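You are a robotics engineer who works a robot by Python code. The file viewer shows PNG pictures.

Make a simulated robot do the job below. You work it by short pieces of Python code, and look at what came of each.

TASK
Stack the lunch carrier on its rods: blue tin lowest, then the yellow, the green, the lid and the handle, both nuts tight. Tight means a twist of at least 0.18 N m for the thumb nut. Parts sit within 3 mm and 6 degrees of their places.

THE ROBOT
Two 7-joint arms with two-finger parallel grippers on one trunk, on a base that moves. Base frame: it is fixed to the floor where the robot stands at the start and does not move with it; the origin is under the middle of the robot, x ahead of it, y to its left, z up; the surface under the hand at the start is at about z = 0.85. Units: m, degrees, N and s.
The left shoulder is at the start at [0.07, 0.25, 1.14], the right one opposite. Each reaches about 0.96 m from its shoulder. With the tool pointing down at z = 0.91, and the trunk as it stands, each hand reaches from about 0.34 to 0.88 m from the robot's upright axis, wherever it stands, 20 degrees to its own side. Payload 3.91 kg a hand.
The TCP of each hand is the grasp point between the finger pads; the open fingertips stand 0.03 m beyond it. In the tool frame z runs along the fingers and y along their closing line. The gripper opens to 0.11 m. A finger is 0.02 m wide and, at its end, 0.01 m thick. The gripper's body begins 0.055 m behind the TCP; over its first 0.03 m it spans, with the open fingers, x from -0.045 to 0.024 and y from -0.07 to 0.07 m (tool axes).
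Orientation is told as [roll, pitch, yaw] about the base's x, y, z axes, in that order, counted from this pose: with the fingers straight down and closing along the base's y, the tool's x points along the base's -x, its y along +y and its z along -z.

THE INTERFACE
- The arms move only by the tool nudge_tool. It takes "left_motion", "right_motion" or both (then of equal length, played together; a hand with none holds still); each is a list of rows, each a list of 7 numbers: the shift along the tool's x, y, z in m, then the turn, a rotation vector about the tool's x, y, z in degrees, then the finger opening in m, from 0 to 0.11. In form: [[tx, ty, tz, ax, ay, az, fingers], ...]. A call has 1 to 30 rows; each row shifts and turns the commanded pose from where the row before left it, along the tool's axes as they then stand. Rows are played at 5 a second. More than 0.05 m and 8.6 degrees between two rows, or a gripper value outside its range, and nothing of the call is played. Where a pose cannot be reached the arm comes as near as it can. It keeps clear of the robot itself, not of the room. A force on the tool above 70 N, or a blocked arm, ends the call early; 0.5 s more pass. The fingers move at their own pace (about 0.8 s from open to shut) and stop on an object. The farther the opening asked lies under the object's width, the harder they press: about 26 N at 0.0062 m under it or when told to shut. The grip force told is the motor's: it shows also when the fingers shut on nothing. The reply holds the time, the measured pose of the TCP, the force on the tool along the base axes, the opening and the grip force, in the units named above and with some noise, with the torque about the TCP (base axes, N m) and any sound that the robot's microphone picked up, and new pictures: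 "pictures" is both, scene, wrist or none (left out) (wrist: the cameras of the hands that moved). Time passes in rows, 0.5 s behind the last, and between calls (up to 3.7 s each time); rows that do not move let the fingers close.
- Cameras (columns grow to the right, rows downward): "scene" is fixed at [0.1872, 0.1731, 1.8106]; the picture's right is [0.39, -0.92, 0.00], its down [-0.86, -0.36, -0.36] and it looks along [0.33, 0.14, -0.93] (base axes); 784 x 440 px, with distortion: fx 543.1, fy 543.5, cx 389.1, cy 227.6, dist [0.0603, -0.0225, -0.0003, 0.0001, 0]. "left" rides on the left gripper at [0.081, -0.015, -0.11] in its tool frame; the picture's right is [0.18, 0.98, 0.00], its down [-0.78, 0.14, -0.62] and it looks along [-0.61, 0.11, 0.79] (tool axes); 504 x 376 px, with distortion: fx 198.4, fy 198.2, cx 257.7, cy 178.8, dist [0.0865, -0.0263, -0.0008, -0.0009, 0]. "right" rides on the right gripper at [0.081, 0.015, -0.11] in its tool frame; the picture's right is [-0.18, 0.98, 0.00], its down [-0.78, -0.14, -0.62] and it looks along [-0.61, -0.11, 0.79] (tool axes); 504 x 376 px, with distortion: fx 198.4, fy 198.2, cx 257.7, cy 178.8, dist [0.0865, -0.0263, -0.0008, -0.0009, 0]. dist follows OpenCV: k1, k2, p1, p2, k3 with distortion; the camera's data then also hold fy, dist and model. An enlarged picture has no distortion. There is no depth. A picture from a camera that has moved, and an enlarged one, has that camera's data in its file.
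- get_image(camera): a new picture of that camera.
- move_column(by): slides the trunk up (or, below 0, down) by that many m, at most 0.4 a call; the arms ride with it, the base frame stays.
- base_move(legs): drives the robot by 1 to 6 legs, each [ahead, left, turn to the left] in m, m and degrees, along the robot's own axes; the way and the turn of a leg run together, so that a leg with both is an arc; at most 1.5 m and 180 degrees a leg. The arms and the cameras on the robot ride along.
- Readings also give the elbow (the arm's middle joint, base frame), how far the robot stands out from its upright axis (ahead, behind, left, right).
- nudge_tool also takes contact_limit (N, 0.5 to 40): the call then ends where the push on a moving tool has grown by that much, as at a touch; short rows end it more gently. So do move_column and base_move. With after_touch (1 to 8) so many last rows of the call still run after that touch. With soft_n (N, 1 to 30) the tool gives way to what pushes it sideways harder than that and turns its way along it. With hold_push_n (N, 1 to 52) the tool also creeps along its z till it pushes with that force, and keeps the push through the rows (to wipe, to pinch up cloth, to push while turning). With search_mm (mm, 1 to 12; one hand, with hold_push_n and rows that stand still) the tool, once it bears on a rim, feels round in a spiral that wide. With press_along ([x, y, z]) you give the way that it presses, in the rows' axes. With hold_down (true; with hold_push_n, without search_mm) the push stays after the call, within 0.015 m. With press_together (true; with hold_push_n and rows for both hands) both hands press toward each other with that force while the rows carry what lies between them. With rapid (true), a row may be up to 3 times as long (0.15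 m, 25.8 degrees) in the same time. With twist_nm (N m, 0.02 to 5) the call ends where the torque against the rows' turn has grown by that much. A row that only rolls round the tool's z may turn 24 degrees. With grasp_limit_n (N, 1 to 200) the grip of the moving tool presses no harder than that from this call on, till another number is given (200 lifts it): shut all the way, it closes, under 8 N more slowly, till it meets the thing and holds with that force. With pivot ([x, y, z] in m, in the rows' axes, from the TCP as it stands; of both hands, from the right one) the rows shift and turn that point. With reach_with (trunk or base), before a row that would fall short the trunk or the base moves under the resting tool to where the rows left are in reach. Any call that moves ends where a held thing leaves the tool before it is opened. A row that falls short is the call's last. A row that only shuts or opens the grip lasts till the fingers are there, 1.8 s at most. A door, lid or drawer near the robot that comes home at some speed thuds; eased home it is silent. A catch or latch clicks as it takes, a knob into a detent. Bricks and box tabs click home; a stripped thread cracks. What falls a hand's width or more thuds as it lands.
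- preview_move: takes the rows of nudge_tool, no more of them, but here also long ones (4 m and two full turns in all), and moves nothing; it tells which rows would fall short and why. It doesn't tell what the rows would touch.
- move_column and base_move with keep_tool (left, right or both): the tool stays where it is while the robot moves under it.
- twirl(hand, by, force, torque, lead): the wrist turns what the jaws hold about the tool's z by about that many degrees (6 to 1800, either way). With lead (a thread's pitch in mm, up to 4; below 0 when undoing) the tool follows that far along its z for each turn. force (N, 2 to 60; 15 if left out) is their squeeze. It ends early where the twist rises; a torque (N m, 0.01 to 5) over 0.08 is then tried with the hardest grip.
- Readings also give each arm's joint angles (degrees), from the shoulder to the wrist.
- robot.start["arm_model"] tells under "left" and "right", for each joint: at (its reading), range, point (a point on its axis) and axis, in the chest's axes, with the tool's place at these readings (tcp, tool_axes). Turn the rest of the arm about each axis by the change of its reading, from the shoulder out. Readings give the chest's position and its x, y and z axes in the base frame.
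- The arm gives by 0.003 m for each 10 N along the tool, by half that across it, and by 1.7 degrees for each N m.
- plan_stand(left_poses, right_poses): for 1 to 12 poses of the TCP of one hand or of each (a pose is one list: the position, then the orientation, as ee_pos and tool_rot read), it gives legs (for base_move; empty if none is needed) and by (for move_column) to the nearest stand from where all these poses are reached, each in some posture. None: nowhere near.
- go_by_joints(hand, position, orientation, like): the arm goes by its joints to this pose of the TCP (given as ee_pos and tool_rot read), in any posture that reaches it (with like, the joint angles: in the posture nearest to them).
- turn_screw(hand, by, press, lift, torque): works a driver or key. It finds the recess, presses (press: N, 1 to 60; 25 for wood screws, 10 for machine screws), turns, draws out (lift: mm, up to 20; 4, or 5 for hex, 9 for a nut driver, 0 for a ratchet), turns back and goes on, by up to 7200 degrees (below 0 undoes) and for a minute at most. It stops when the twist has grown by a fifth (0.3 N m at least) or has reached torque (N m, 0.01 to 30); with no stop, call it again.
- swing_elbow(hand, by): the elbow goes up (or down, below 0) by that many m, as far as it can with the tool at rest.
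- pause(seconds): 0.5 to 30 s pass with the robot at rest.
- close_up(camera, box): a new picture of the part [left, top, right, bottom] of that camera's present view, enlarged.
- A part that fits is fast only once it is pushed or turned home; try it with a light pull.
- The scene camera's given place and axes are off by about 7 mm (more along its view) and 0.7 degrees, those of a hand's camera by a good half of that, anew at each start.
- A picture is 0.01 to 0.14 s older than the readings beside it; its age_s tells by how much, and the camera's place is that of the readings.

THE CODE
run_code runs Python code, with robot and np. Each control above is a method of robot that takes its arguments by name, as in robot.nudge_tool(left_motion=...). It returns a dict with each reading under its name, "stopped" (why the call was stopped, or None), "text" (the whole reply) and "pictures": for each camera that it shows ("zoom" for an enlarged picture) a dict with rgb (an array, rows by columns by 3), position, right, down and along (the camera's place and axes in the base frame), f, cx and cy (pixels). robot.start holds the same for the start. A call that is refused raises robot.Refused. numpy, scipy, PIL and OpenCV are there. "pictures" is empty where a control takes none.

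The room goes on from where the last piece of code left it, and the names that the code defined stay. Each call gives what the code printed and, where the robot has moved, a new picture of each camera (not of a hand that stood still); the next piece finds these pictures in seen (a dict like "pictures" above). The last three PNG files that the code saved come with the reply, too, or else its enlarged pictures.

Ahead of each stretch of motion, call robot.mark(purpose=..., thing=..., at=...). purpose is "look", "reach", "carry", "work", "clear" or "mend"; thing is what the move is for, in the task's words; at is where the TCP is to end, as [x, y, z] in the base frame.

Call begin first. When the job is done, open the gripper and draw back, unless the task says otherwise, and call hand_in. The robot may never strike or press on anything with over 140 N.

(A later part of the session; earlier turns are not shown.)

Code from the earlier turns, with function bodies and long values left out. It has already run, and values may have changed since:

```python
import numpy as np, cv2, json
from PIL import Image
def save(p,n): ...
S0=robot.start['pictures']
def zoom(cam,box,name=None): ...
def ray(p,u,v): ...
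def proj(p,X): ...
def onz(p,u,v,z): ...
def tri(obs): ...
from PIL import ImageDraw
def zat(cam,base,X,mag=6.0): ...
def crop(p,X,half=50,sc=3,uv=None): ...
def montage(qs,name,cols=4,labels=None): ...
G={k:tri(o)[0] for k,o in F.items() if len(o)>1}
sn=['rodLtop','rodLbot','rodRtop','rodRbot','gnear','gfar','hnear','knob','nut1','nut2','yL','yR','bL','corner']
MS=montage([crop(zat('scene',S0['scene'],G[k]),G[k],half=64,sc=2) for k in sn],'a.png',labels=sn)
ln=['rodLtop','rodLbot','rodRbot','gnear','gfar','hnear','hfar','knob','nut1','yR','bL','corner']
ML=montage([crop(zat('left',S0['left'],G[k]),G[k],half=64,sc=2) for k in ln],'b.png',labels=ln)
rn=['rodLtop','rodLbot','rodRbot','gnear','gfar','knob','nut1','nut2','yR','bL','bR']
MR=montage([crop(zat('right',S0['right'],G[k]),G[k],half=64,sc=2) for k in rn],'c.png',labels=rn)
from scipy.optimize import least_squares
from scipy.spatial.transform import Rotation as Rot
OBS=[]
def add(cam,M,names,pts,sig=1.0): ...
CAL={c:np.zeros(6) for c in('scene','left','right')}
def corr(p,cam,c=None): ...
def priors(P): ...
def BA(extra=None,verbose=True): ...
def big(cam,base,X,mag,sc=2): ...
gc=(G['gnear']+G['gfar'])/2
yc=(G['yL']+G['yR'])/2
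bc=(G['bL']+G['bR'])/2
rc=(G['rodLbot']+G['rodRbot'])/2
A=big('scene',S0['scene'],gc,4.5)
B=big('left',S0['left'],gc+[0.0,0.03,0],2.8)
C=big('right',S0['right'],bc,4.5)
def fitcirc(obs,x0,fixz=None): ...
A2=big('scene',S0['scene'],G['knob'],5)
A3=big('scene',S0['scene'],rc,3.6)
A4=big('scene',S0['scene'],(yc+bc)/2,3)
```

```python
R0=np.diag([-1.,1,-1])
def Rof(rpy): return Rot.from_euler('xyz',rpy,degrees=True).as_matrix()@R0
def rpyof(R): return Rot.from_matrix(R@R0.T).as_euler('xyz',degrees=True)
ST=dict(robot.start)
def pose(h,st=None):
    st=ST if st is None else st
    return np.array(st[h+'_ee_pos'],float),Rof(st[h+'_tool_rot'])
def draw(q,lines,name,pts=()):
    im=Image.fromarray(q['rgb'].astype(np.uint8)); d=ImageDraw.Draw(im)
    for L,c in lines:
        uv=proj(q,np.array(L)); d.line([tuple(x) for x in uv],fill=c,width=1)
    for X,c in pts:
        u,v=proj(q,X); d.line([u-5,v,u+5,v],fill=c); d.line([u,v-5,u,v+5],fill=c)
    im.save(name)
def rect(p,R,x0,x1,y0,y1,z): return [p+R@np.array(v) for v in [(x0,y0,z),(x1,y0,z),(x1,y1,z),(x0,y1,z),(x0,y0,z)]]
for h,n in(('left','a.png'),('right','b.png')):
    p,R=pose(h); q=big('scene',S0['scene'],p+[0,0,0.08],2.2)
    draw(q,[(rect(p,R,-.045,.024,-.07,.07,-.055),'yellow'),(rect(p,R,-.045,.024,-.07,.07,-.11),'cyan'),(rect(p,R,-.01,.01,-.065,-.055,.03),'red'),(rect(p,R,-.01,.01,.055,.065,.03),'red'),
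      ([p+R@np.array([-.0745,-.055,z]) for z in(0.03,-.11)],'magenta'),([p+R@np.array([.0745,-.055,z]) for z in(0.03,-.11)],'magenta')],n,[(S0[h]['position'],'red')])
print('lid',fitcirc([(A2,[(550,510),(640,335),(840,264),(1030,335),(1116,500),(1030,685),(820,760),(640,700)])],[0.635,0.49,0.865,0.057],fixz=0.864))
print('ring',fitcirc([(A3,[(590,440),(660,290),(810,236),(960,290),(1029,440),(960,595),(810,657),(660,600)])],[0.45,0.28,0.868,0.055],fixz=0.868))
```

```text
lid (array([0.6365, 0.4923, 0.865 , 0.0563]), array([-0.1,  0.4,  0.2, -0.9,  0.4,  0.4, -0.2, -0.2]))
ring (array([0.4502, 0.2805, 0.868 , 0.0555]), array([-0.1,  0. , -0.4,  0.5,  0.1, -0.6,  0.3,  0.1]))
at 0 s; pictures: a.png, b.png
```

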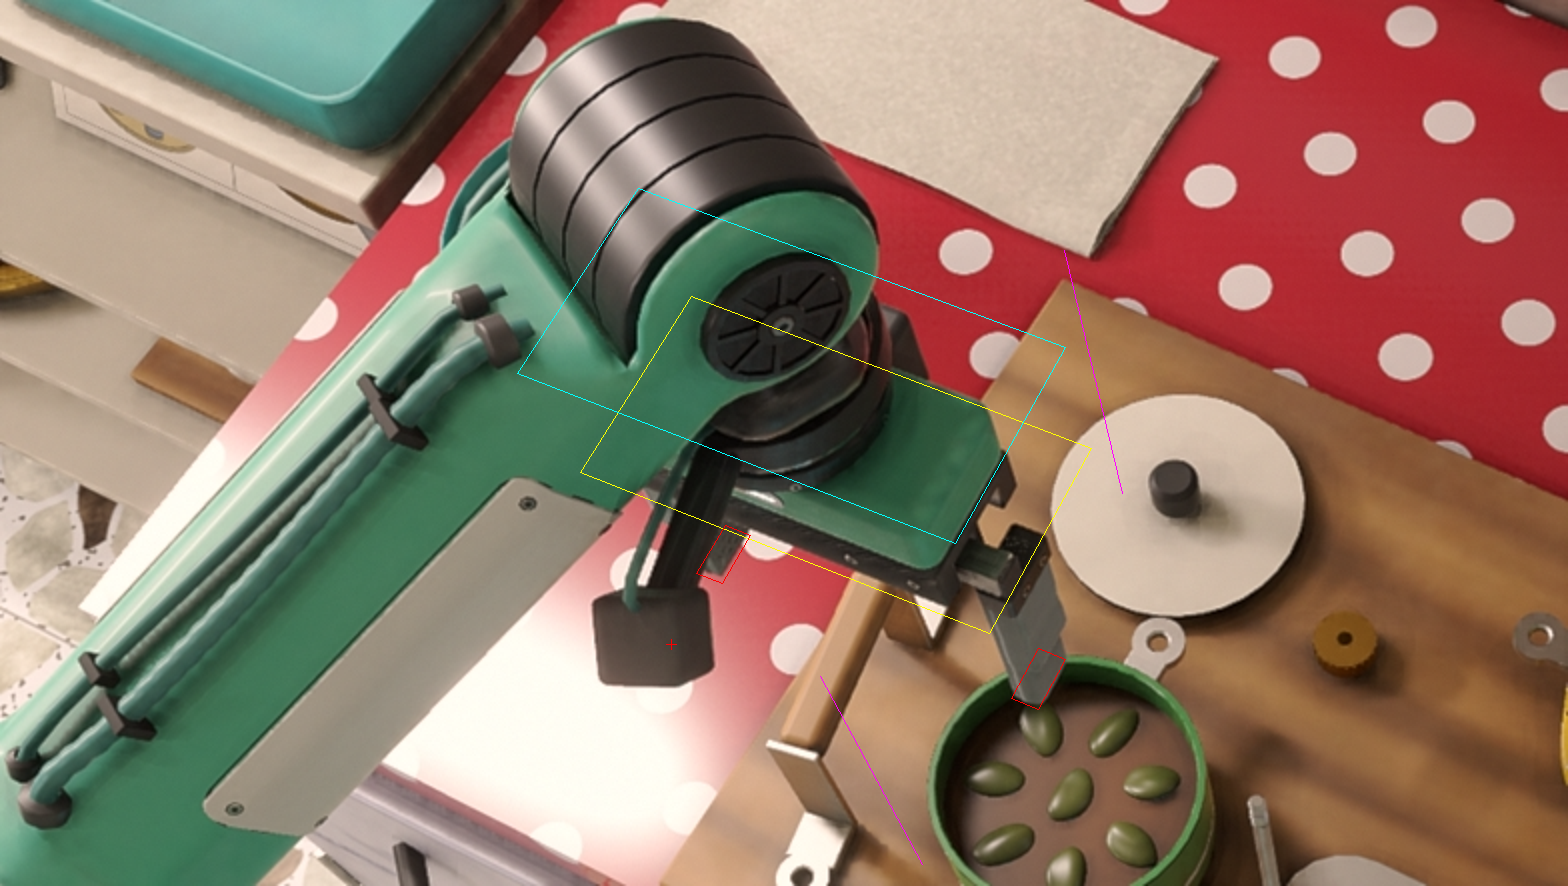

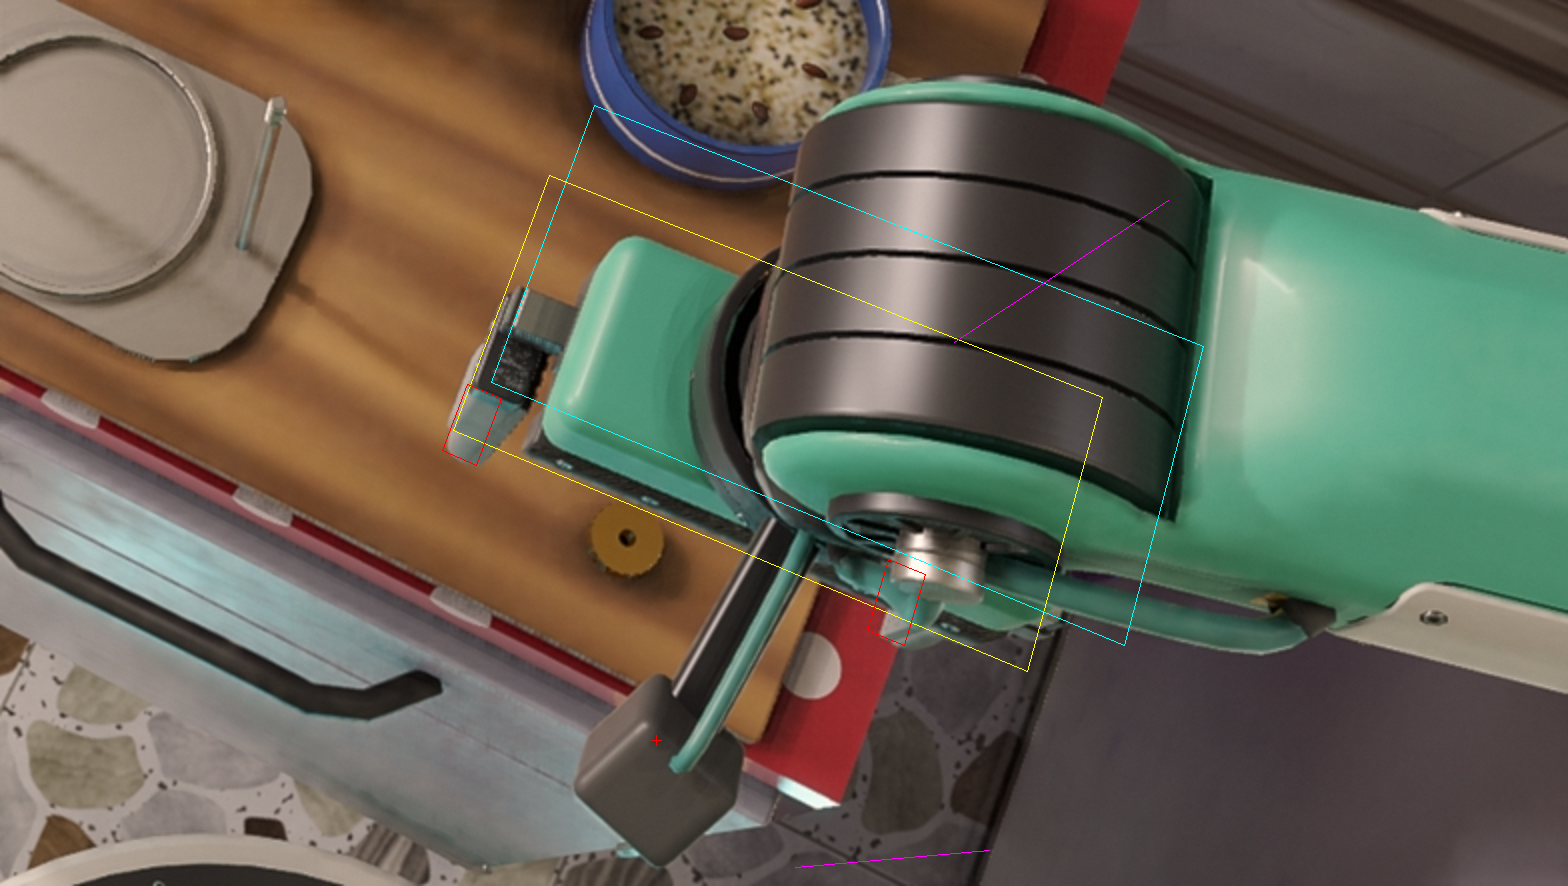

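```python
CMD={h:pose(h) for h in('left','right')}
GR={'left':0.11,'right':0.11}
def Ry(yaw,roll=0,pitch=0): return Rof([roll,pitch,yaw])
def mkrows(h,poses):
    p,R=CMD[h]; rows=[]
    for q,Q,g in poses:
        rows.append([float(x) for x in list(R.T@(q-p))+list(np.degrees(Rot.from_matrix(R.T@Q).as_rotvec()))+[g]]); p,R=q,Q
    return rows
def path(h,wps,v=0.035,w=7.0,n=None,smooth=0.35,start=None):
    """wps: list of (pos,R or None,opening or None). Rounded polyline, eased at both ends."""
    p,R=CMD[h] if start is None else start[:2]; g=GR[h] if start is None else start[2]
    K=[(np.array(p),R,g)]
    for q,Q,gg in wps:
        K.append((np.array(q,float),K[-1][1] if Q is None else Q,K[-1][2] if gg is None else gg))
    rv=[np.zeros(3)]
    for a,b in zip(K,K[1:]): rv.append(Rot.from_matrix(b[1]@a[1].T).as_rotvec())
    L=[max(np.linalg.norm(b[0]-a[0])/v,np.degrees(np.linalg.norm(r))/w,1e-3) for a,b,r in zip(K,K[1:],rv[1:])]
    S=np.concatenate([[0],np.cumsum(L)]); T=S[-1]
    if n is None: n=max(1,int(np.ceil(T+(1.5 if T>1.5 else 0))))
    # trapezoid easing
    wts=np.ones(n)
    if n>=4: wts[0]=wts[-1]=0.45; 
    if n>=6: wts[1]=wts[-2]=0.85
    ss=np.cumsum(wts)/wts.sum()*T
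    def at(s):
        s=min(max(s,0),T); i=min(np.searchsorted(S,s,side='right')-1,len(L)-1); t=(s-S[i])/L[i]
        return K[i][0]*(1-t)+K[i+1][0]*t, Rot.from_rotvec(rv[i+1]*t).as_matrix()@K[i][1], K[i][2]*(1-t)+K[i+1][2]*t
    out=[]
    for s in ss:
        q,Q,gg=at(s); d=min(smooth*3,s,T-s)
        q=np.mean([at(s+e)[0] for e in np.linspace(-d,d,7)],0)
        out.append((q,Q,float(min(max(gg,0),0.11))))
    return out
LOG=[]
def show(r,hs):
    for h in hs:
        p,R=pose(h,r); c,C=CMD[h]
        print(h,'pos',p,'rot',r[h+'_tool_rot'],'err mm',((p-c)*1000).round(1),'F',r[h+'_wrist_force'],'T',r[h+'_wrist_torque'],'w',r[h+'_gripper_width'],'gf',r[h+'_finger_force'],'q',r[h+'_joint angles'])
    print('t',r['clock'],'stopped:',r['stopped'], '|', ' / '.join(l for l in r['text'].split('\n') if not l.startswith(('left_','right_','clock','trunk t','robot x','stands','chest'))))
def run(left=None,right=None,**kw):
    global ST
    P={h:x for h,x in(('left',left),('right',right)) if x is not None}
    n=max(len(x) for x in P.values())
    for h in P: P[h]=list(P[h])+[P[h][-1]]*(n-len(P[h]))
    r=robot.nudge_tool(**{h+'_motion':mkrows(h,x) for h,x in P.items()},**kw); ST=r; LOG.append(r)
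    for h,x in P.items():
        CMD[h]=(x[-1][0],x[-1][1]); GR[h]=x[-1][2]
    show(r,P)
    if r['stopped']:
        for h in P: CMD[h]=pose(h,r)
    return r
def prev(h,poses):
    r=robot.preview_move(**{h+'_motion':mkrows(h,poses)}); print(r['text']); return r
def yawof(a,b):
    d=a-b; return np.degrees(np.arctan2(d[1],d[0]))
RW=0.0548
yb=yawof(G['bL'],G['bR'])-180; Rb=Ry(yb); gb=np.array([*(bc+Rb[:,1]*RW)[:2],0.9265]); print(yb,gb)
yr=yawof(G['rodLtop'],G['rodRtop'])-180; Rr=Ry(yr); gr=np.array([*(rc+Rr[:,1]*RW)[:2],0.935]); print(yr,gr)
yy=yawof(G['yL'],G['yR'])-180; Ryl=Ry(yy); gy=np.array([*(yc+Ryl[:,1]*RW)[:2],0.9265]); print(yy,gy)
r=prev('right',[(gb+[0,0,.06],Rb,.02),(gb,Rb,.02),(gb+[0,0,.19],Rb,0),(gr+[0,0,.18],Rr,0),(gr,Rr,0),(gr+[0,0,.15],Rr,0.02),(gy+[0,0,.06],Ryl,0.02),(gy,Ryl,0.02),(gy+[0,0,.19],Ryl,0),(gr+[0,0,.18],Rr,0),(gr+[0,0,.05],Rr,0)])
p,R=pose('right'); q=big('right',S0['right'],p+R@[0,0.058,0.0],2.5)
ls=[]
for z in(0.03,0.015,0,-0.02,-0.04): ls.append((rect(p,R,-.01,.01,.055,.065,z),'red'))
draw(q,ls,'a.png')
q=big('right',S0['right'],p+R@[0,-0.058,0.0],2.5)
ls=[]
for z in(0.03,0.015,0,-0.02,-0.04): ls.append((rect(p,R,-.01,.01,-.055,-.065,z),'red'))
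draw(q,ls,'b.png')
```

```text
-93.91135287055008 [0.6518 0.0513 0.9265]
-93.81288864404881 [0.5056 0.2785 0.935 ]
-93.55427909165796 [0.6701 0.234  0.9265]
right hand would fall short: row 7, 8, 9, 10 (row 7: joint 2 at its end (1 is at the shoulder); short by 0.073 m and 0.0 degrees; another posture of the arm reaches the last pose; with reach_with the robot looks for a place from which the rows are in reach)
at 0 s; pictures: scene, a.png, b.png
```

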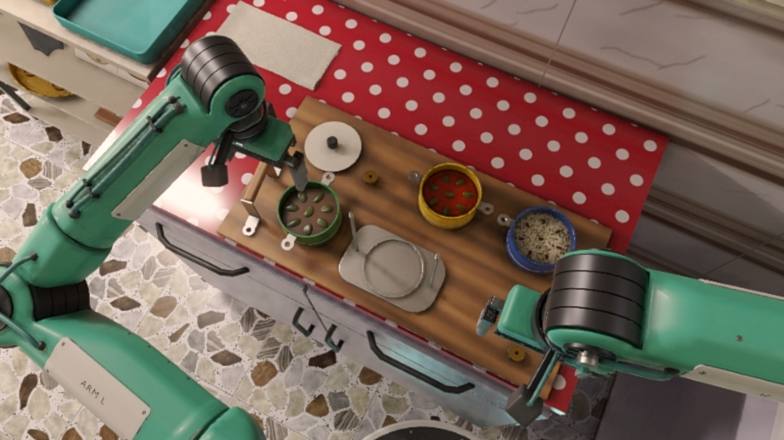

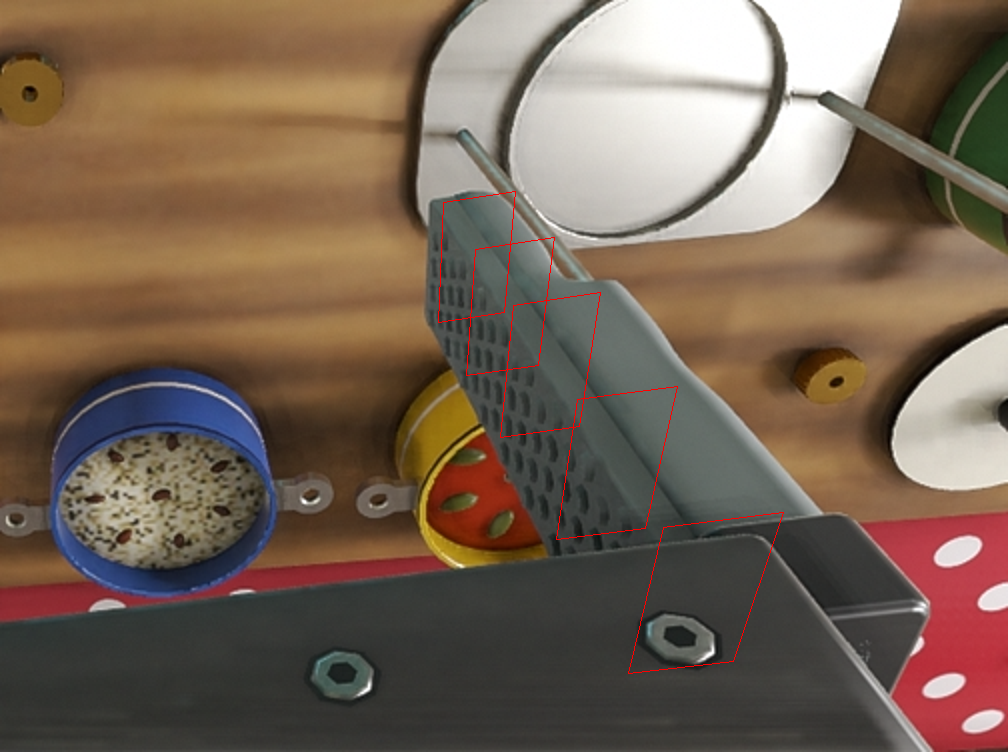

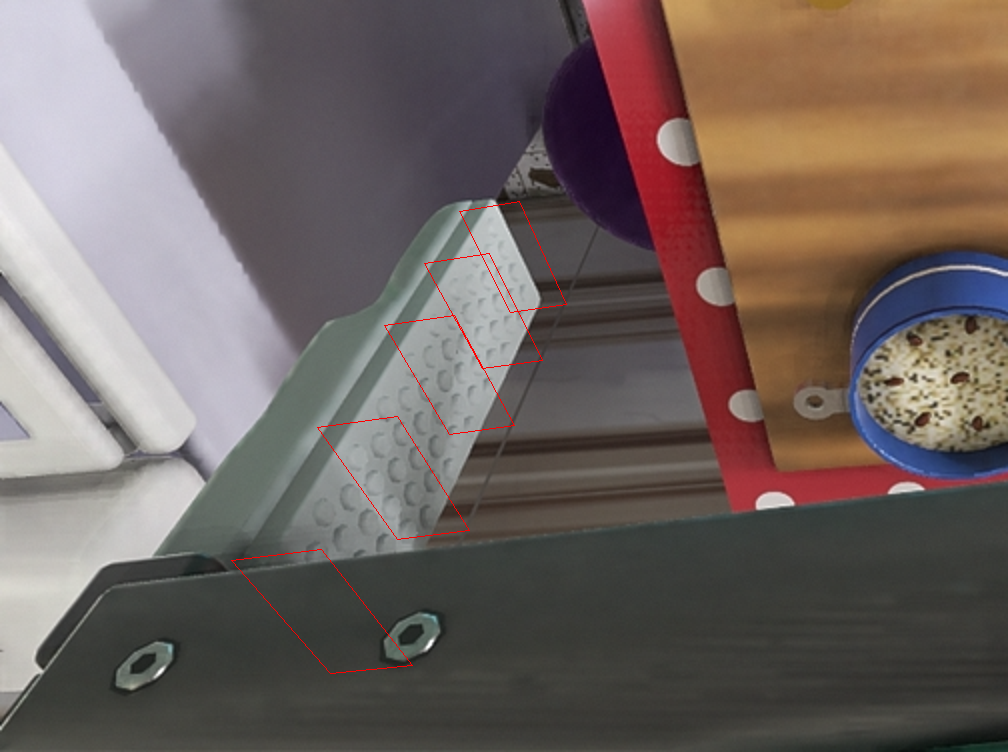

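```python
tn=['tip+f','tip+b','tip-f','tip-b']
TP={'tip+f':[.009,.055,.03],'tip+b':[-.009,.055,.03],'tip-f':[.009,-.055,.03],'tip-b':[-.009,-.055,.03]}
MT={}
scr={'right':[(378,213),(310,220),(162,237),(105,244)],'left':[(382,243),(332,236),(204,220),(144,214)]}
for h,nm in(('right','a.png'),('left','b.png')):
    p,R=pose(h); qs=[]
    for n in tn:
        X=p+R@np.array(TP[n]); qs.append(crop(zat(h,S0[h],X),X,half=42,sc=3))
    for uv in scr[h]:
        o,d=ray(S0[h],*uv); X=o+d*0.08; qs.append(crop(zat(h,S0[h],X),X,half=42,sc=3))
    MT[h]=montage(qs,nm,labels=tn+['s']*4)
```

```text
at 0 s; pictures: a.png, b.png
```

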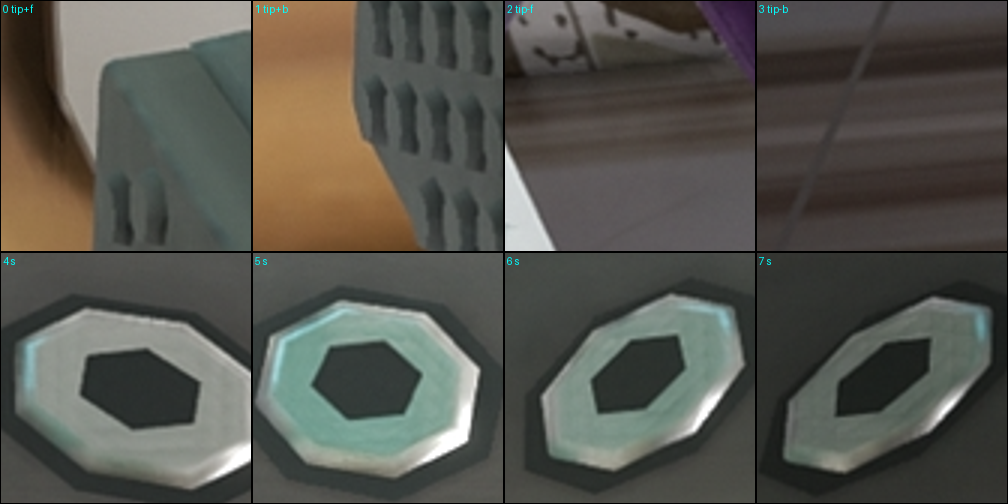

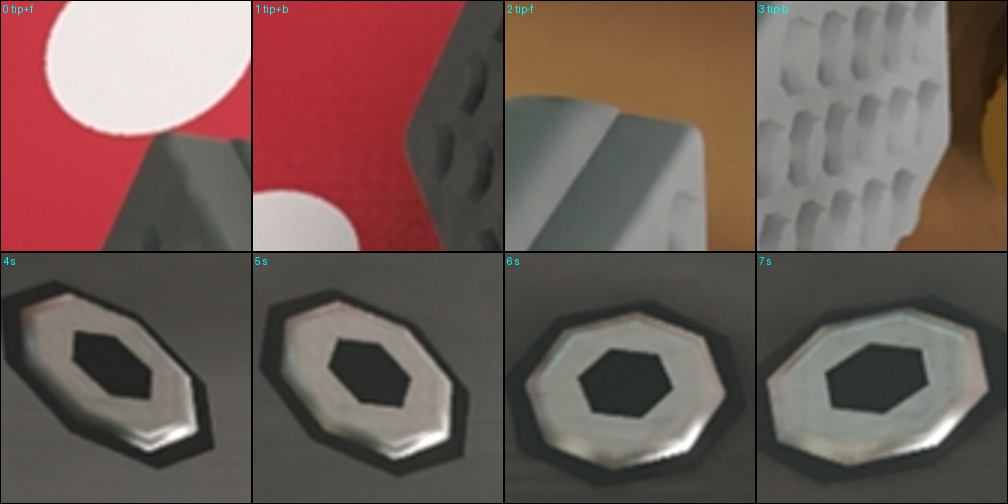

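```python
p,R=pose('right'); qs=[]
for t in ([.0095,-.059,.03],[-.009,-.060,.03]):
    X=p+R@np.array(t); qs.append(crop(zat('right',S0['right'],X),X,half=42,sc=3))
for t in ([.02,.04,-.045],[.02,.0,-.045]):
    pass
pl,Rl=pose('left')
X=pl+Rl@np.array([.02,-.035,-.048]); q1=crop(zat('scene',S0['scene'],X),X,half=126,sc=1); 
X=p+R@np.array([.02,.035,-.048]); q2=crop(zat('scene',S0['scene'],X),X,half=126,sc=1)
MT2=montage(qs+[q1,q2],'a.png')
```

```text
at 0 s; pictures: a.png
```

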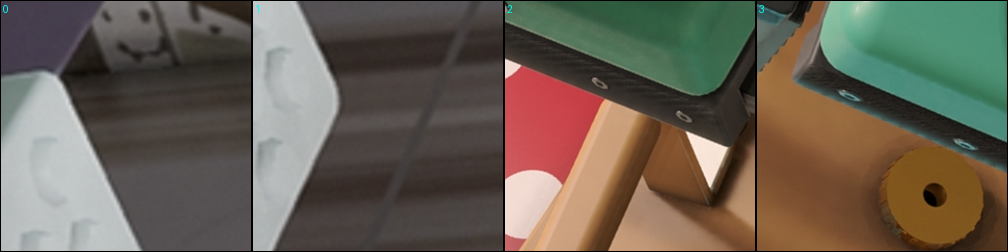

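```python
TOBS=[]
def addt(cam,hand,q,name,uv,sig,st=None):
    TOBS.append(dict(cam=cam,pose=pose(hand,st),p={k:v for k,v in q.items() if k!='rgb'},name=name,uv=np.array(uv,float),sig=sig))
M=MT['right']
for q,n,uv,s in[(M[0],'tip+f',(103,63),.6),(M[1],'tip+b',(353,115),1.2),(MT2[0],'tip-f',(57,70),.6),(MT2[1],'tip-b',(342,98),.8),(M[4],'s+2',(140,389),.3),(M[5],'s+1',(366,380),.3),(M[6],'s-1',(638,374),.3),(M[7],'s-2',(883,377),.3)]: addt('right','right',q,n,uv,s)
M=MT['left']
for q,n,uv,s in[(M[0],'tip+f',(160,129),.6),(M[1],'tip+b',(403,145),.8),(M[2],'tip-f',(700,126),.6),(M[3],'tip-b',(950,140),1.2),(M[4],'s+2',(112,365),.3),(M[5],'s+1',(370,373),.3),(M[6],'s-1',(625,383),.3),(M[7],'s-2',(877,378),.3)]: addt('left','left',q,n,uv,s)
addt('scene','left',MT2[2],'s-1',(599,83),1);addt('scene','left',MT2[2],'s-2',(683,116),1)
addt('scene','right',MT2[3],'s+2',(849,95),1);addt('scene','right',MT2[3],'s+1',(964,144),1)
TG=np.array([.009,.055,.03,.02,.022,.04,-.048])
def tpt(n,T):
    if n[0]=='t': return np.array([T[0]*(1 if n[4]=='f' else -1),T[1]*(1 if n[3]=='+' else -1),T[2]])
    return np.array([T[3],(T[4] if n[2]=='1' else T[5])*(1 if n[1]=='+' else -1),T[6]])
EXTRA=[]
def BA(verbose=True,only=None):
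    global TG
    names=sorted({o['name'] for o in OBS}); cams=['scene','left','right']
    x0=np.concatenate([CAL[c] for c in cams]+[G[n] for n in names]+[TG])
    def unpack(x): return {c:x[6*i:6*i+6] for i,c in enumerate(cams)},{n:x[18+3*i:21+3*i] for i,n in enumerate(names)},x[-7:]
    AL=OBS+TOBS
    for o in AL:
        if 'R' not in o:
            p=o['p']; R=np.array([p['right'],p['down'],p['along']],float).T; U,_,Vt=np.linalg.svd(R); o['R']=U@Vt
    def res(x,split=False):
        C,P,T=unpack(x); r=[]; RC={c:Rot.from_rotvec(C[c][3:]).as_matrix() for c in cams}
        for o in AL:
            X=o['pose'][0]+o['pose'][1]@tpt(o['name'],T) if 'pose' in o else P[o['name']]
            p=o['p']; d=RC[o['cam']].T@(o['R'].T@(X-p['position'])-C[o['cam']][:3])
            r+=[(d[0]-(o['uv'][0]-p['cx'])/p['f']*d[2])/(0.0004*o['sig']),(d[1]-(o['uv'][1]-p['cy'])/p['f']*d[2])/(0.0004*o['sig'])]
        if split: return np.array(r).reshape(-1,2)
        for c in cams:
            s=1 if c=='scene' else 0.55
            r+=list(C[c][:3]/(np.array([.004,.004,.007])*s))+list(C[c][3:]/np.radians(0.45*s))
        r+=priors(P)+[(T[1]-.055)/.0007,(T[2]-.03)/.001]
        for e in EXTRA: r+=list(e(P))
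        return np.array(r)
    s=least_squares(res,x0,x_scale=0.001)
    C,P,TG=unpack(s.x); CAL.update(C); G.update(P)
    cov=np.linalg.inv(s.jac.T@s.jac); sd=np.sqrt(np.diag(cov))
    if verbose:
        for c in cams: print(c,(C[c][:3]*1000).round(1),np.degrees(C[c][3:]).round(2))
        for i,n in enumerate(names):
            if only is None or any(n.startswith(k) for k in only): print(n,P[n],(sd[18+3*i:21+3*i]*1000).round(1))
        rr=res(s.x,True); print('TG',TG,'rms',np.sqrt((rr**2).mean()).round(2),[(o['cam'],o['name'],e.round(1)) for o,e in zip(AL,rr) if np.abs(e).max()>1.5])
BA()
```

```text
scene [-0.8  4.6 -4.9] [ 0.29 -0.35 -0.4 ]
left [-2.  -0.4 -5.5] [-0.22 -0.02 -0.06]
right [4.2 0.5 5.2] [-0.13  0.02 -0.34]
bL [0.5995 0.1325 0.9099] [1.2 0.5 2. ]
bR [ 0.5899 -0.0147  0.9099] [1.4 0.6 2. ]
corner [0.3854 0.6139 0.8653] [1.3 3.3 7.8]
gfar [0.5511 0.457  0.9101] [1.  0.5 1.9]
gnear [0.4038 0.4663 0.9102] [0.8 0.4 1.9]
hfar [0.5573 0.5734 0.8685] [1.2 1.3 2.9]
hnear [0.4104 0.559  0.8685] [0.9 0.9 2.9]
knob [0.632  0.4912 0.893 ] [1.3 0.6 2.1]
nut1 [0.5981 0.3948 0.8762] [1.2 0.5 2. ]
nut2 [0.3933 0.0318 0.8762] [1.  0.6 2. ]
rodLbot [0.4539 0.3564 0.8686] [0.9 0.5 2. ]
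rodLtop [0.454  0.3563 1.0461] [0.8 0.3 1.6]
rodRbot [0.4445 0.2092 0.8686] [1.  0.5 2. ]
rodRtop [0.4446 0.209  1.0461] [0.9 0.4 1.6]
yL [0.6166 0.313  0.9101] [1.3 0.5 1.9]
yR [0.6079 0.1656 0.9101] [1.2 0.4 1.9]
TG [ 0.0098  0.056   0.03    0.024   0.0252  0.0459 -0.0646] rms 0.32 []
at 0 s; pictures: none, as the robot has not moved
```

```python
def centres():
    global gc,yc,bc,rc,yr,Rr
    gc=(G['gnear']+G['gfar'])/2; yc=(G['yL']+G['yR'])/2; bc=(G['bL']+G['bR'])/2; rc=(G['rodLtop']+G['rodRtop'])/2
    yr=yawof(G['rodLtop'],G['rodRtop'])-180; Rr=Ry(yr)
centres()
RW=0.054
yb=yawof(G['bL'],G['bR'])-180; Rb=Ry(yb); gb=np.array([*(bc+Rb[:,1]*RW)[:2],0.931]); print(yb,gb)
robot.mark(purpose='reach',thing='blue tin',at=gb.tolist())
r=run(right=path('right',[(gb+[-0.02,0,0.10],Rb,0.02),(gb+[0,0,0.045],Rb,0.018)]))
```

```text
-93.76381499474458 [0.6486 0.0553 0.931 ]
right pos [0.6464 0.0559 0.9789] rot [-0.1, 0.0, -93.9] err mm [-2.2  0.6  2.9] F [0.0, -0.3, 0.5] T [-0.02, 0.01, 0.04] w 0.0191 gf 0.0 q [112.6, 0.9, -121.4, 71.6, -57.1, 70.4, -27.7]
t 4.5 stopped: None | right joints allow a turn about the tool's z of: [210.0, -150.0]
at 4 s; pictures: scene, right
```

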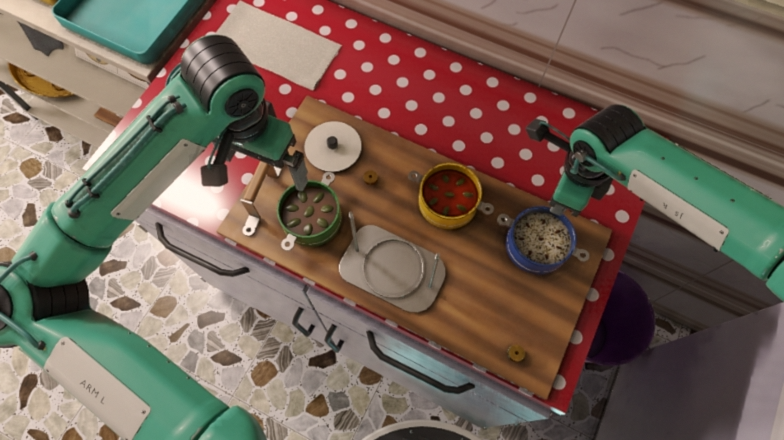

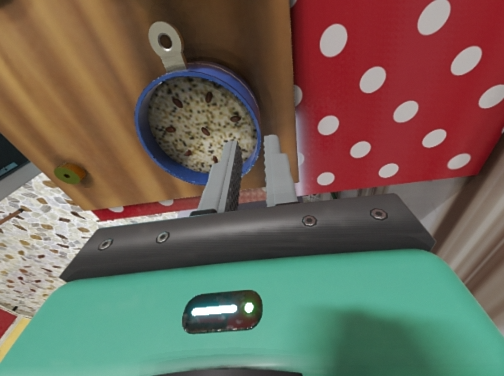

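```python
def now(cam):
    return robot.get_image(camera=cam)['pictures'][cam]
def look(items,name,half=64,sc=2,cols=4):
    """items: list of (cam,label,X)"""
    B={}; qs=[]
    for cam,l,X in items:
        if cam not in B: B[cam]=now(cam)
        z=zat(cam,corr(B[cam],cam),X); qs.append(crop(z,X,half=half,sc=sc,uv=proj(corr(z,cam),X)))
    M=montage(qs,name,cols=cols,labels=[c[0]+':'+l for c,l,X in items])
    return [(it[0],it[1],q) for it,q in zip(items,M)]
def addl(L,pts,sig=1.0):
    for (cam,l,q),pt in zip(L,pts):
        if pt is not None: add(cam,[q],[l],[pt],sig)
gi=robot.get_image(camera='right'); print(gi.keys()); print(gi['text'])
L=look([('right','bL',G['bL']),('right','nut2',G['nut2']),('scene','bR',G['bR'])],'a.png',half=128,sc=1)
Bq=big('right',now('right'),bc,2.6); 
th=np.linspace(0,2*np.pi,60)
def circ(c,r,z): return np.stack([c[0]+r*np.cos(th),c[1]+r*np.sin(th),z+0*th],1)
draw(Bq,[(circ(bc,0.0558,0.9155),'red'),(circ(bc,0.053,0.8975),'yellow')],'b.png')
```

```text
dict_keys(['stopped', 'text', 'taken', 'pictures'])
taken
at 4 s; pictures: a.png, b.png
```

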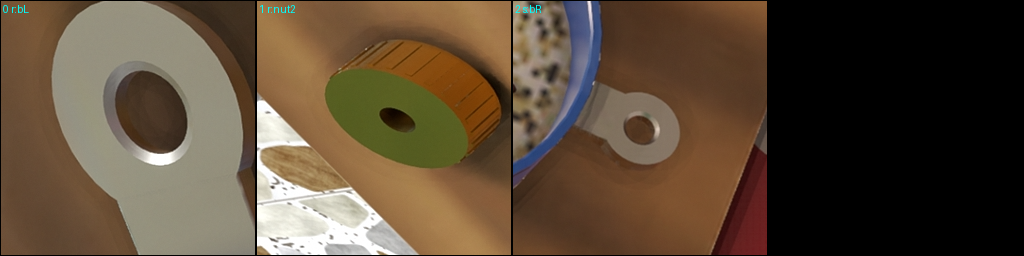

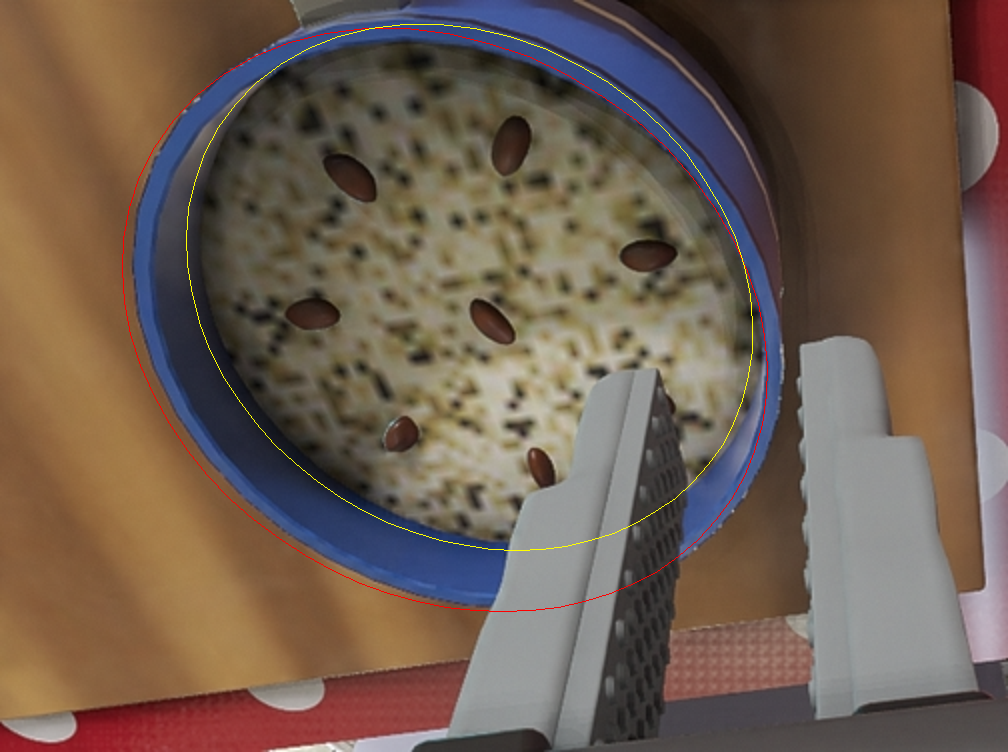

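```python
addl(L,[(147,113),(397,119),(642,128)])
BA()
centres()
Bq=big('right',now('right'),bc,2.6); 
print('rim',fitcirc([(Bq,[(132,260),(185,108),(270,45),(740,205),(783,350),(750,490),(490,605),(330,550),(190,425)])],[bc[0],bc[1],0.915,0.056],fixz=bc[2]+0.0055), bc)
draw(Bq,[(circ(bc,0.056,bc[2]+0.0055),'red'),(circ(bc,0.053,bc[2]-0.0125),'yellow')],'b.png')
```

```text
scene [-0.7  5.  -4. ] [ 0.34 -0.32 -0.44]
left [-2.3 -0.6 -3.7] [-0.23  0.08 -0.07]
right [4.3 0.3 7. ] [-0.15 -0.02 -0.37]
bL [0.6016 0.1323 0.9072] [0.4 0.3 1.2]
bR [ 0.5921 -0.0155  0.9072] [0.6 0.4 1.2]
corner [0.3863 0.6143 0.8635] [1.2 3.3 7.7]
gfar [0.5528 0.4575 0.9075] [0.5 0.4 1.3]
gnear [0.405  0.4667 0.9075] [0.5 0.4 1.3]
hfar [0.5588 0.5743 0.8659] [0.9 1.2 2.5]
hnear [0.4116 0.5596 0.8659] [0.7 0.8 2.6]
knob [0.634  0.4919 0.8901] [0.7 0.5 1.4]
nut1 [0.6002 0.3952 0.8731] [0.5 0.4 1.2]
nut2 [0.3949 0.0312 0.8731] [0.5 0.3 1.2]
rodLbot [0.4553 0.3565 0.866 ] [0.5 0.4 1.4]
rodLtop [0.4553 0.3565 1.044 ] [0.4 0.3 1.1]
rodRbot [0.4459 0.209  0.866 ] [0.6 0.4 1.4]
rodRtop [0.4459 0.2088 1.044 ] [0.5 0.3 1.1]
yL [0.6185 0.3132 0.9074] [0.7 0.4 1.3]
yR [0.6099 0.1655 0.9074] [0.5 0.3 1.3]
TG [ 0.0096  0.0553  0.0297  0.0233  0.025   0.0456 -0.0634] rms 0.36 []
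rim (array([0.6004, 0.0595, 0.915 , 0.0559]), array([ 0.8,  0.3, -0.4, -0.3, -0.3,  0.7,  0.5, -1.1, -0.1])) [0.5969 0.0584 0.9072]
at 4 s; pictures: b.png
```

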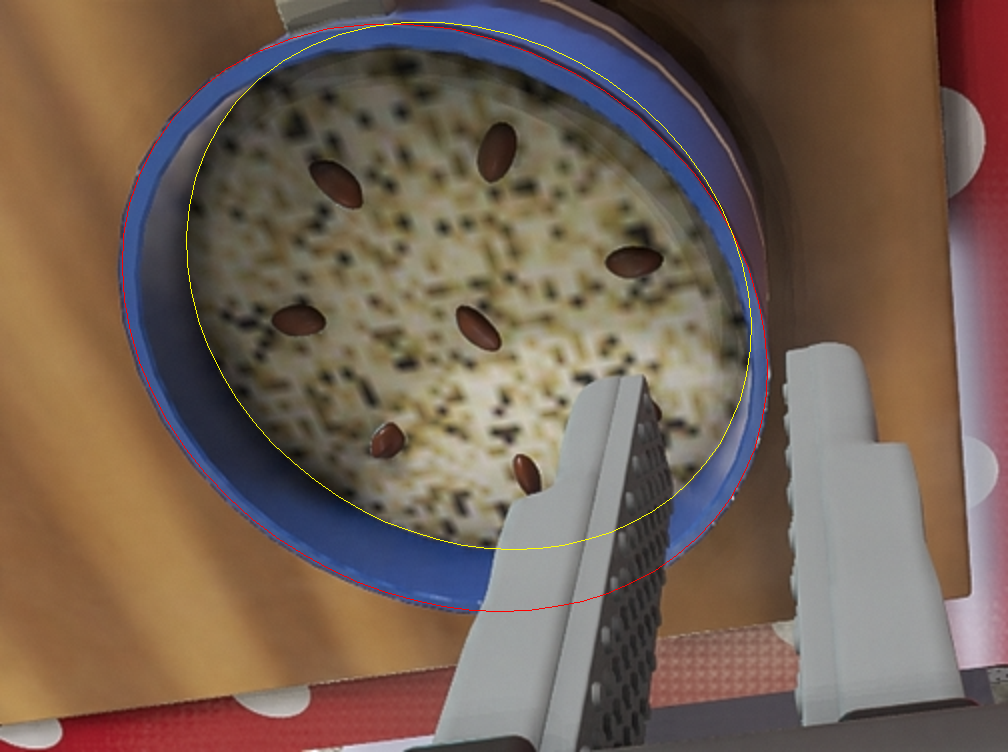

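```python
CT={}
for h in('left','right'):
    s=1 if h=='right' else -1
    al=np.array([-0.61,-0.11*s,0.79]); 
    p,R=pose(h,robot.start); P=S0[h]
    print(h,R.T@(P['position']-p),[ (R.T@P[k]) for k in('right','down','along')])
    CT[h]=(R.T@(P['position']-p),R.T@np.array([P['right'],P['down'],P['along']]).T)
def livepose(h):
    P=now(h); Rc=np.array([P['right'],P['down'],P['along']]).T
    R=Rc@np.linalg.inv(CT[h][1]); U,_,Vt=np.linalg.svd(R); R=U@Vt
    return P['position']-R@CT[h][0],R
for i in range(3):
    p,R=livepose('right'); print(p,rpyof(R))
print(pose('right')[0],CMD['right'][0])
print(ST['text'])
```

```text
left [ 0.0817 -0.013  -0.1096] [array([0.1771, 0.9842, 0.001 ]), array([-0.7756,  0.1401, -0.6157]), array([-0.6061,  0.1082,  0.7881])]
right [ 0.081   0.014  -0.1111] [array([-0.1751,  0.9845, -0.0006]), array([-0.7746, -0.1381, -0.6171]), array([-0.6076, -0.1076,  0.7869])]
[0.6476 0.0563 0.9782] [  0.0131   0.2269 -93.9222]
[0.6476 0.0563 0.9782] [  0.0131   0.2269 -93.9222]
[0.6476 0.0563 0.9782] [  0.0131   0.2269 -93.9222]
[0.6464 0.0559 0.9789] [0.6486 0.0553 0.976 ]
clock: 4.5
left_ee_pos: [0.4527, 0.4923, 1.1156]
left_tool_rot: [-0.1, 0.1, 0.1]
left_wrist_force: [0.3, -0.1, 0.3]
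left_wrist_torque: [0.02, 0.02, 0.01]
left_gripper_width: 0.1099
left_finger_force: 0.0
left_joint angles: [87.8, 80.9, -61.0, 109.4, 99.1, -115.3, 30.5]
left_elbow: [0.1515, 0.6454, 1.147]
right_ee_pos: [0.6464, 0.0559, 0.9789]
right_tool_rot: [-0.1, 0.0, -93.9]
right_wrist_force: [0.0, -0.3, 0.5]
right_wrist_torque: [-0.02, 0.01, 0.04]
right_gripper_width: 0.0191
right_finger_force: 0.0
right_joint angles: [112.6, 0.9, -121.4, 71.6, -57.1, 70.4, -27.7]
right_elbow: [0.4408, -0.2368, 1.2842]
right joints allow a turn about the tool's z of: [210.0, -150.0]
trunk travel left (down, up): [-0.575, 0.365]
robot x, y, heading: [0.0026, 0.0004, 0.1]
stands out: [0.704, 0.29, 0.718, 0.318]
chest position: [0.0039, 0.0021, 1.14]
chest axes: [[1.0, 0.0, -0.0036], [0.0, 1.0, -0.002], [0.0036, 0.002, 1.0]]
at 4 s; pictures: none, as the robot has not moved
```

```python
for P in (S0['left'],now('left'),seen['right'],now('right')):
    print(P['position'],P['right'],P['along'],P['age_s'])
print(robot.start['left_ee_pos'],ST['left_ee_pos'])
```

```text
[0.3712 0.479  1.2249] [-0.1788  0.9839 -0.0007] [ 0.6045  0.1093 -0.7892] 0.032
[0.3713 0.4793 1.2254] [-0.1789  0.9839 -0.0014] [ 0.6037  0.1086 -0.7898] 0.042
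[0.667  0.1357 1.0896] [ 0.9703 -0.2421  0.0001] [-0.1485 -0.5958 -0.7893] 0.039
[0.667  0.1357 1.0896] [ 0.9703 -0.2421  0.0001] [-0.1485 -0.5958 -0.7893] 0.039
[0.4527, 0.4921, 1.1152] [0.4527, 0.4923, 1.1156]
at 4 s; pictures: none, as the robot has not moved
```

```python
CMD['right']=livepose('right')
RW=0.0541
yb=yawof(G['bL'],G['bR'])-180; Rb=Ry(yb); gb=np.array([*(bc+Rb[:,1]*RW)[:2],bc[2]+0.0055-0.015+0.03]); print(yb,gb)
r=run(right=path('right',[(gb+[0,0,0.022],Rb,0.016),(gb,Rb,0.016)],v=0.012))
p,R=livepose('right'); print(p,rpyof(R))
Bq=big('right',now('right'),gb+[-0.02,0,-0.02],2.6); save(Bq,'a.png')
```

```text
-93.66710628098284 [0.6509 0.0549 0.9277]
right pos [0.652  0.0514 0.928 ] rot [0.0, -0.2, -93.3] err mm [ 1.1 -3.5  0.3] F [0.8, -0.2, -0.6] T [0.01, -0.02, -0.01] w 0.0158 gf 0.1 q [109.1, -0.1, -124.4, 70.8, -58.2, 66.5, -28.5]
t 6.3 stopped: None | right joints allow a turn about the tool's z of: [210.0, -150.0]
[0.6514 0.0536 0.9278] [ -0.1304   0.0733 -93.5648]
at 6 s; pictures: scene, right, a.png
```

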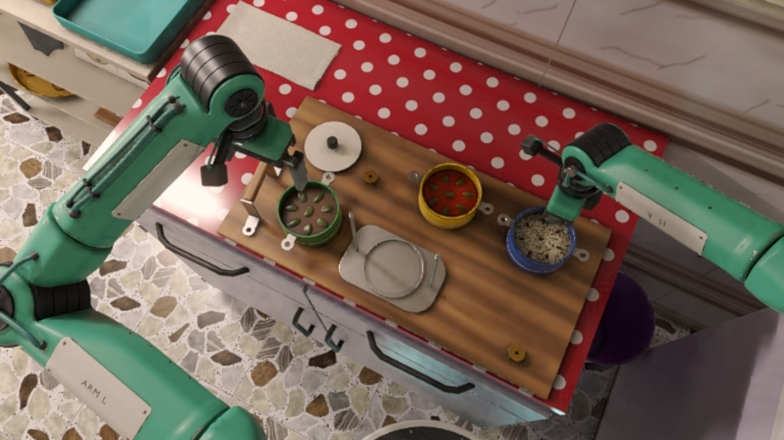

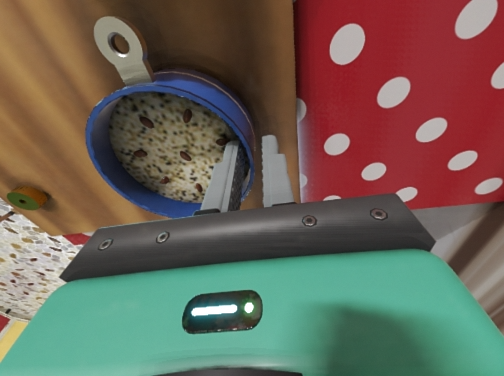

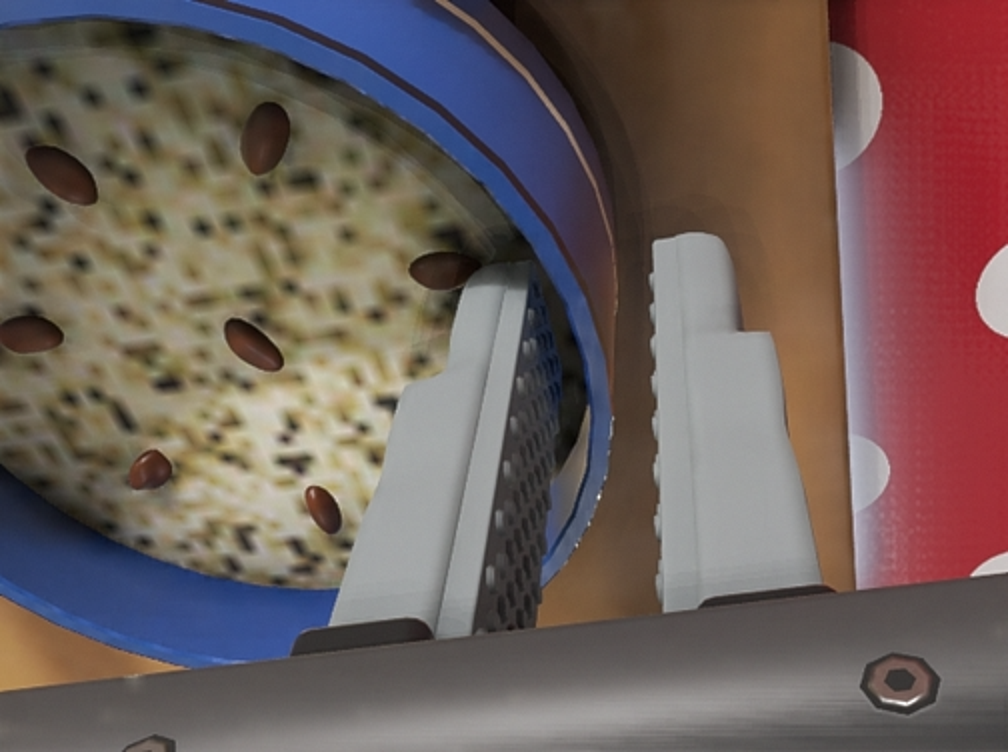

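```python
p,R=livepose('right'); print(p,rpyof(R), ST['chest position'])
r=run(right=[(gb,Rb,0.0)])
p,R=livepose('right'); print(p,rpyof(R))
def intool(h,X,ps=None):
    p,R=livepose(h) if ps is None else ps
    return R.T@(np.array(X)-p)
L=look([('right','bL',G['bL']),('scene','bL',G['bL']),('scene','bR',G['bR'])],'a.png',half=160,sc=1,cols=3)
```

```text
[0.6514 0.0536 0.9278] [ -0.1304   0.0733 -93.5648] [0.0039, 0.0026, 1.1373]
right pos [0.6513 0.0535 0.9287] rot [0.0, -0.2, -93.3] err mm [ 0.4 -1.4  1. ] F [0.0, 0.0, 0.4] T [-0.06, -0.03, 0.04] w 0.0032 gf 26.1 q [109.0, -0.2, -124.3, 70.6, -58.2, 66.6, -28.5]
t 6.9 stopped: None | right joints allow a turn about the tool's z of: [210.0, -150.0]
[0.6524 0.0528 0.927 ] [ -0.0636  -0.0007 -93.3977]
at 7 s; pictures: scene, right, a.png
```

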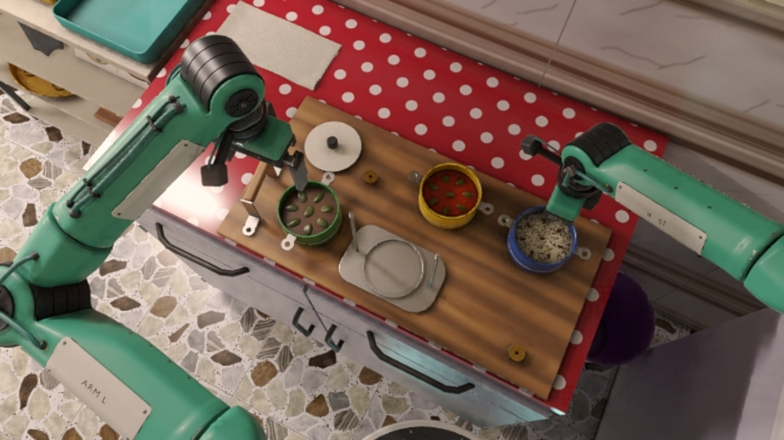

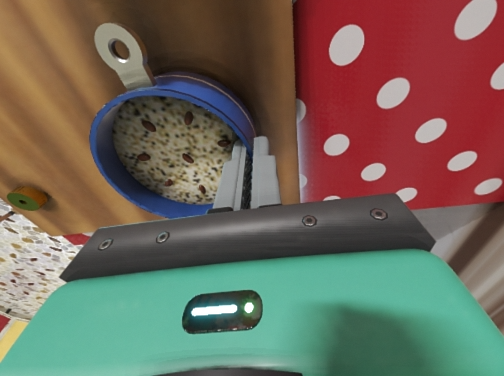

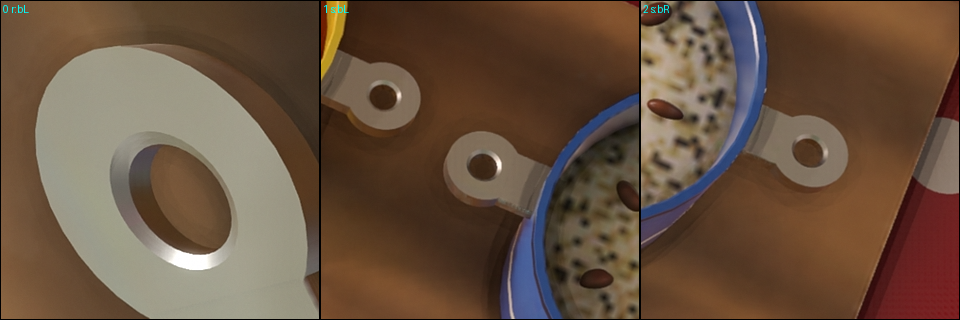

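```python
centres()
gr=np.array([*(rc+Rr[:,1]*RW)[:2],1.08]); print(gr)
robot.mark(purpose='carry',thing='blue tin',at=[float(gr[0]),float(gr[1]),0.937])
r=run(right=path('right',[(gb+[0,0,0.06],Rb,0.0)],v=0.015))
p,R=livepose('right'); print(p,rpyof(R))
d=np.array([0.002,0,0.06])
L=look([('right','bL',G['bL']+d),('scene','bL',G['bL']+d),('scene','bR',G['bR']+d)],'a.png',half=160,sc=1,cols=3)
```

```text
[0.5046 0.2792 1.08  ]
right pos [0.6505 0.0528 0.9882] rot [0.3, -0.2, -93.3] err mm [-0.4 -2.1  0.5] F [0.3, 0.7, -2.3] T [-0.02, -0.15, -0.02] w 0.0032 gf 26.0 q [113.4, 0.9, -121.3, 70.8, -56.5, 71.4, -29.0]
t 8.6 stopped: None | right joints allow a turn about the tool's z of: [210.0, -150.0]
[0.6512 0.0535 0.9884] [  0.316   -0.0308 -93.4392]
at 9 s; pictures: scene, right, a.png
```

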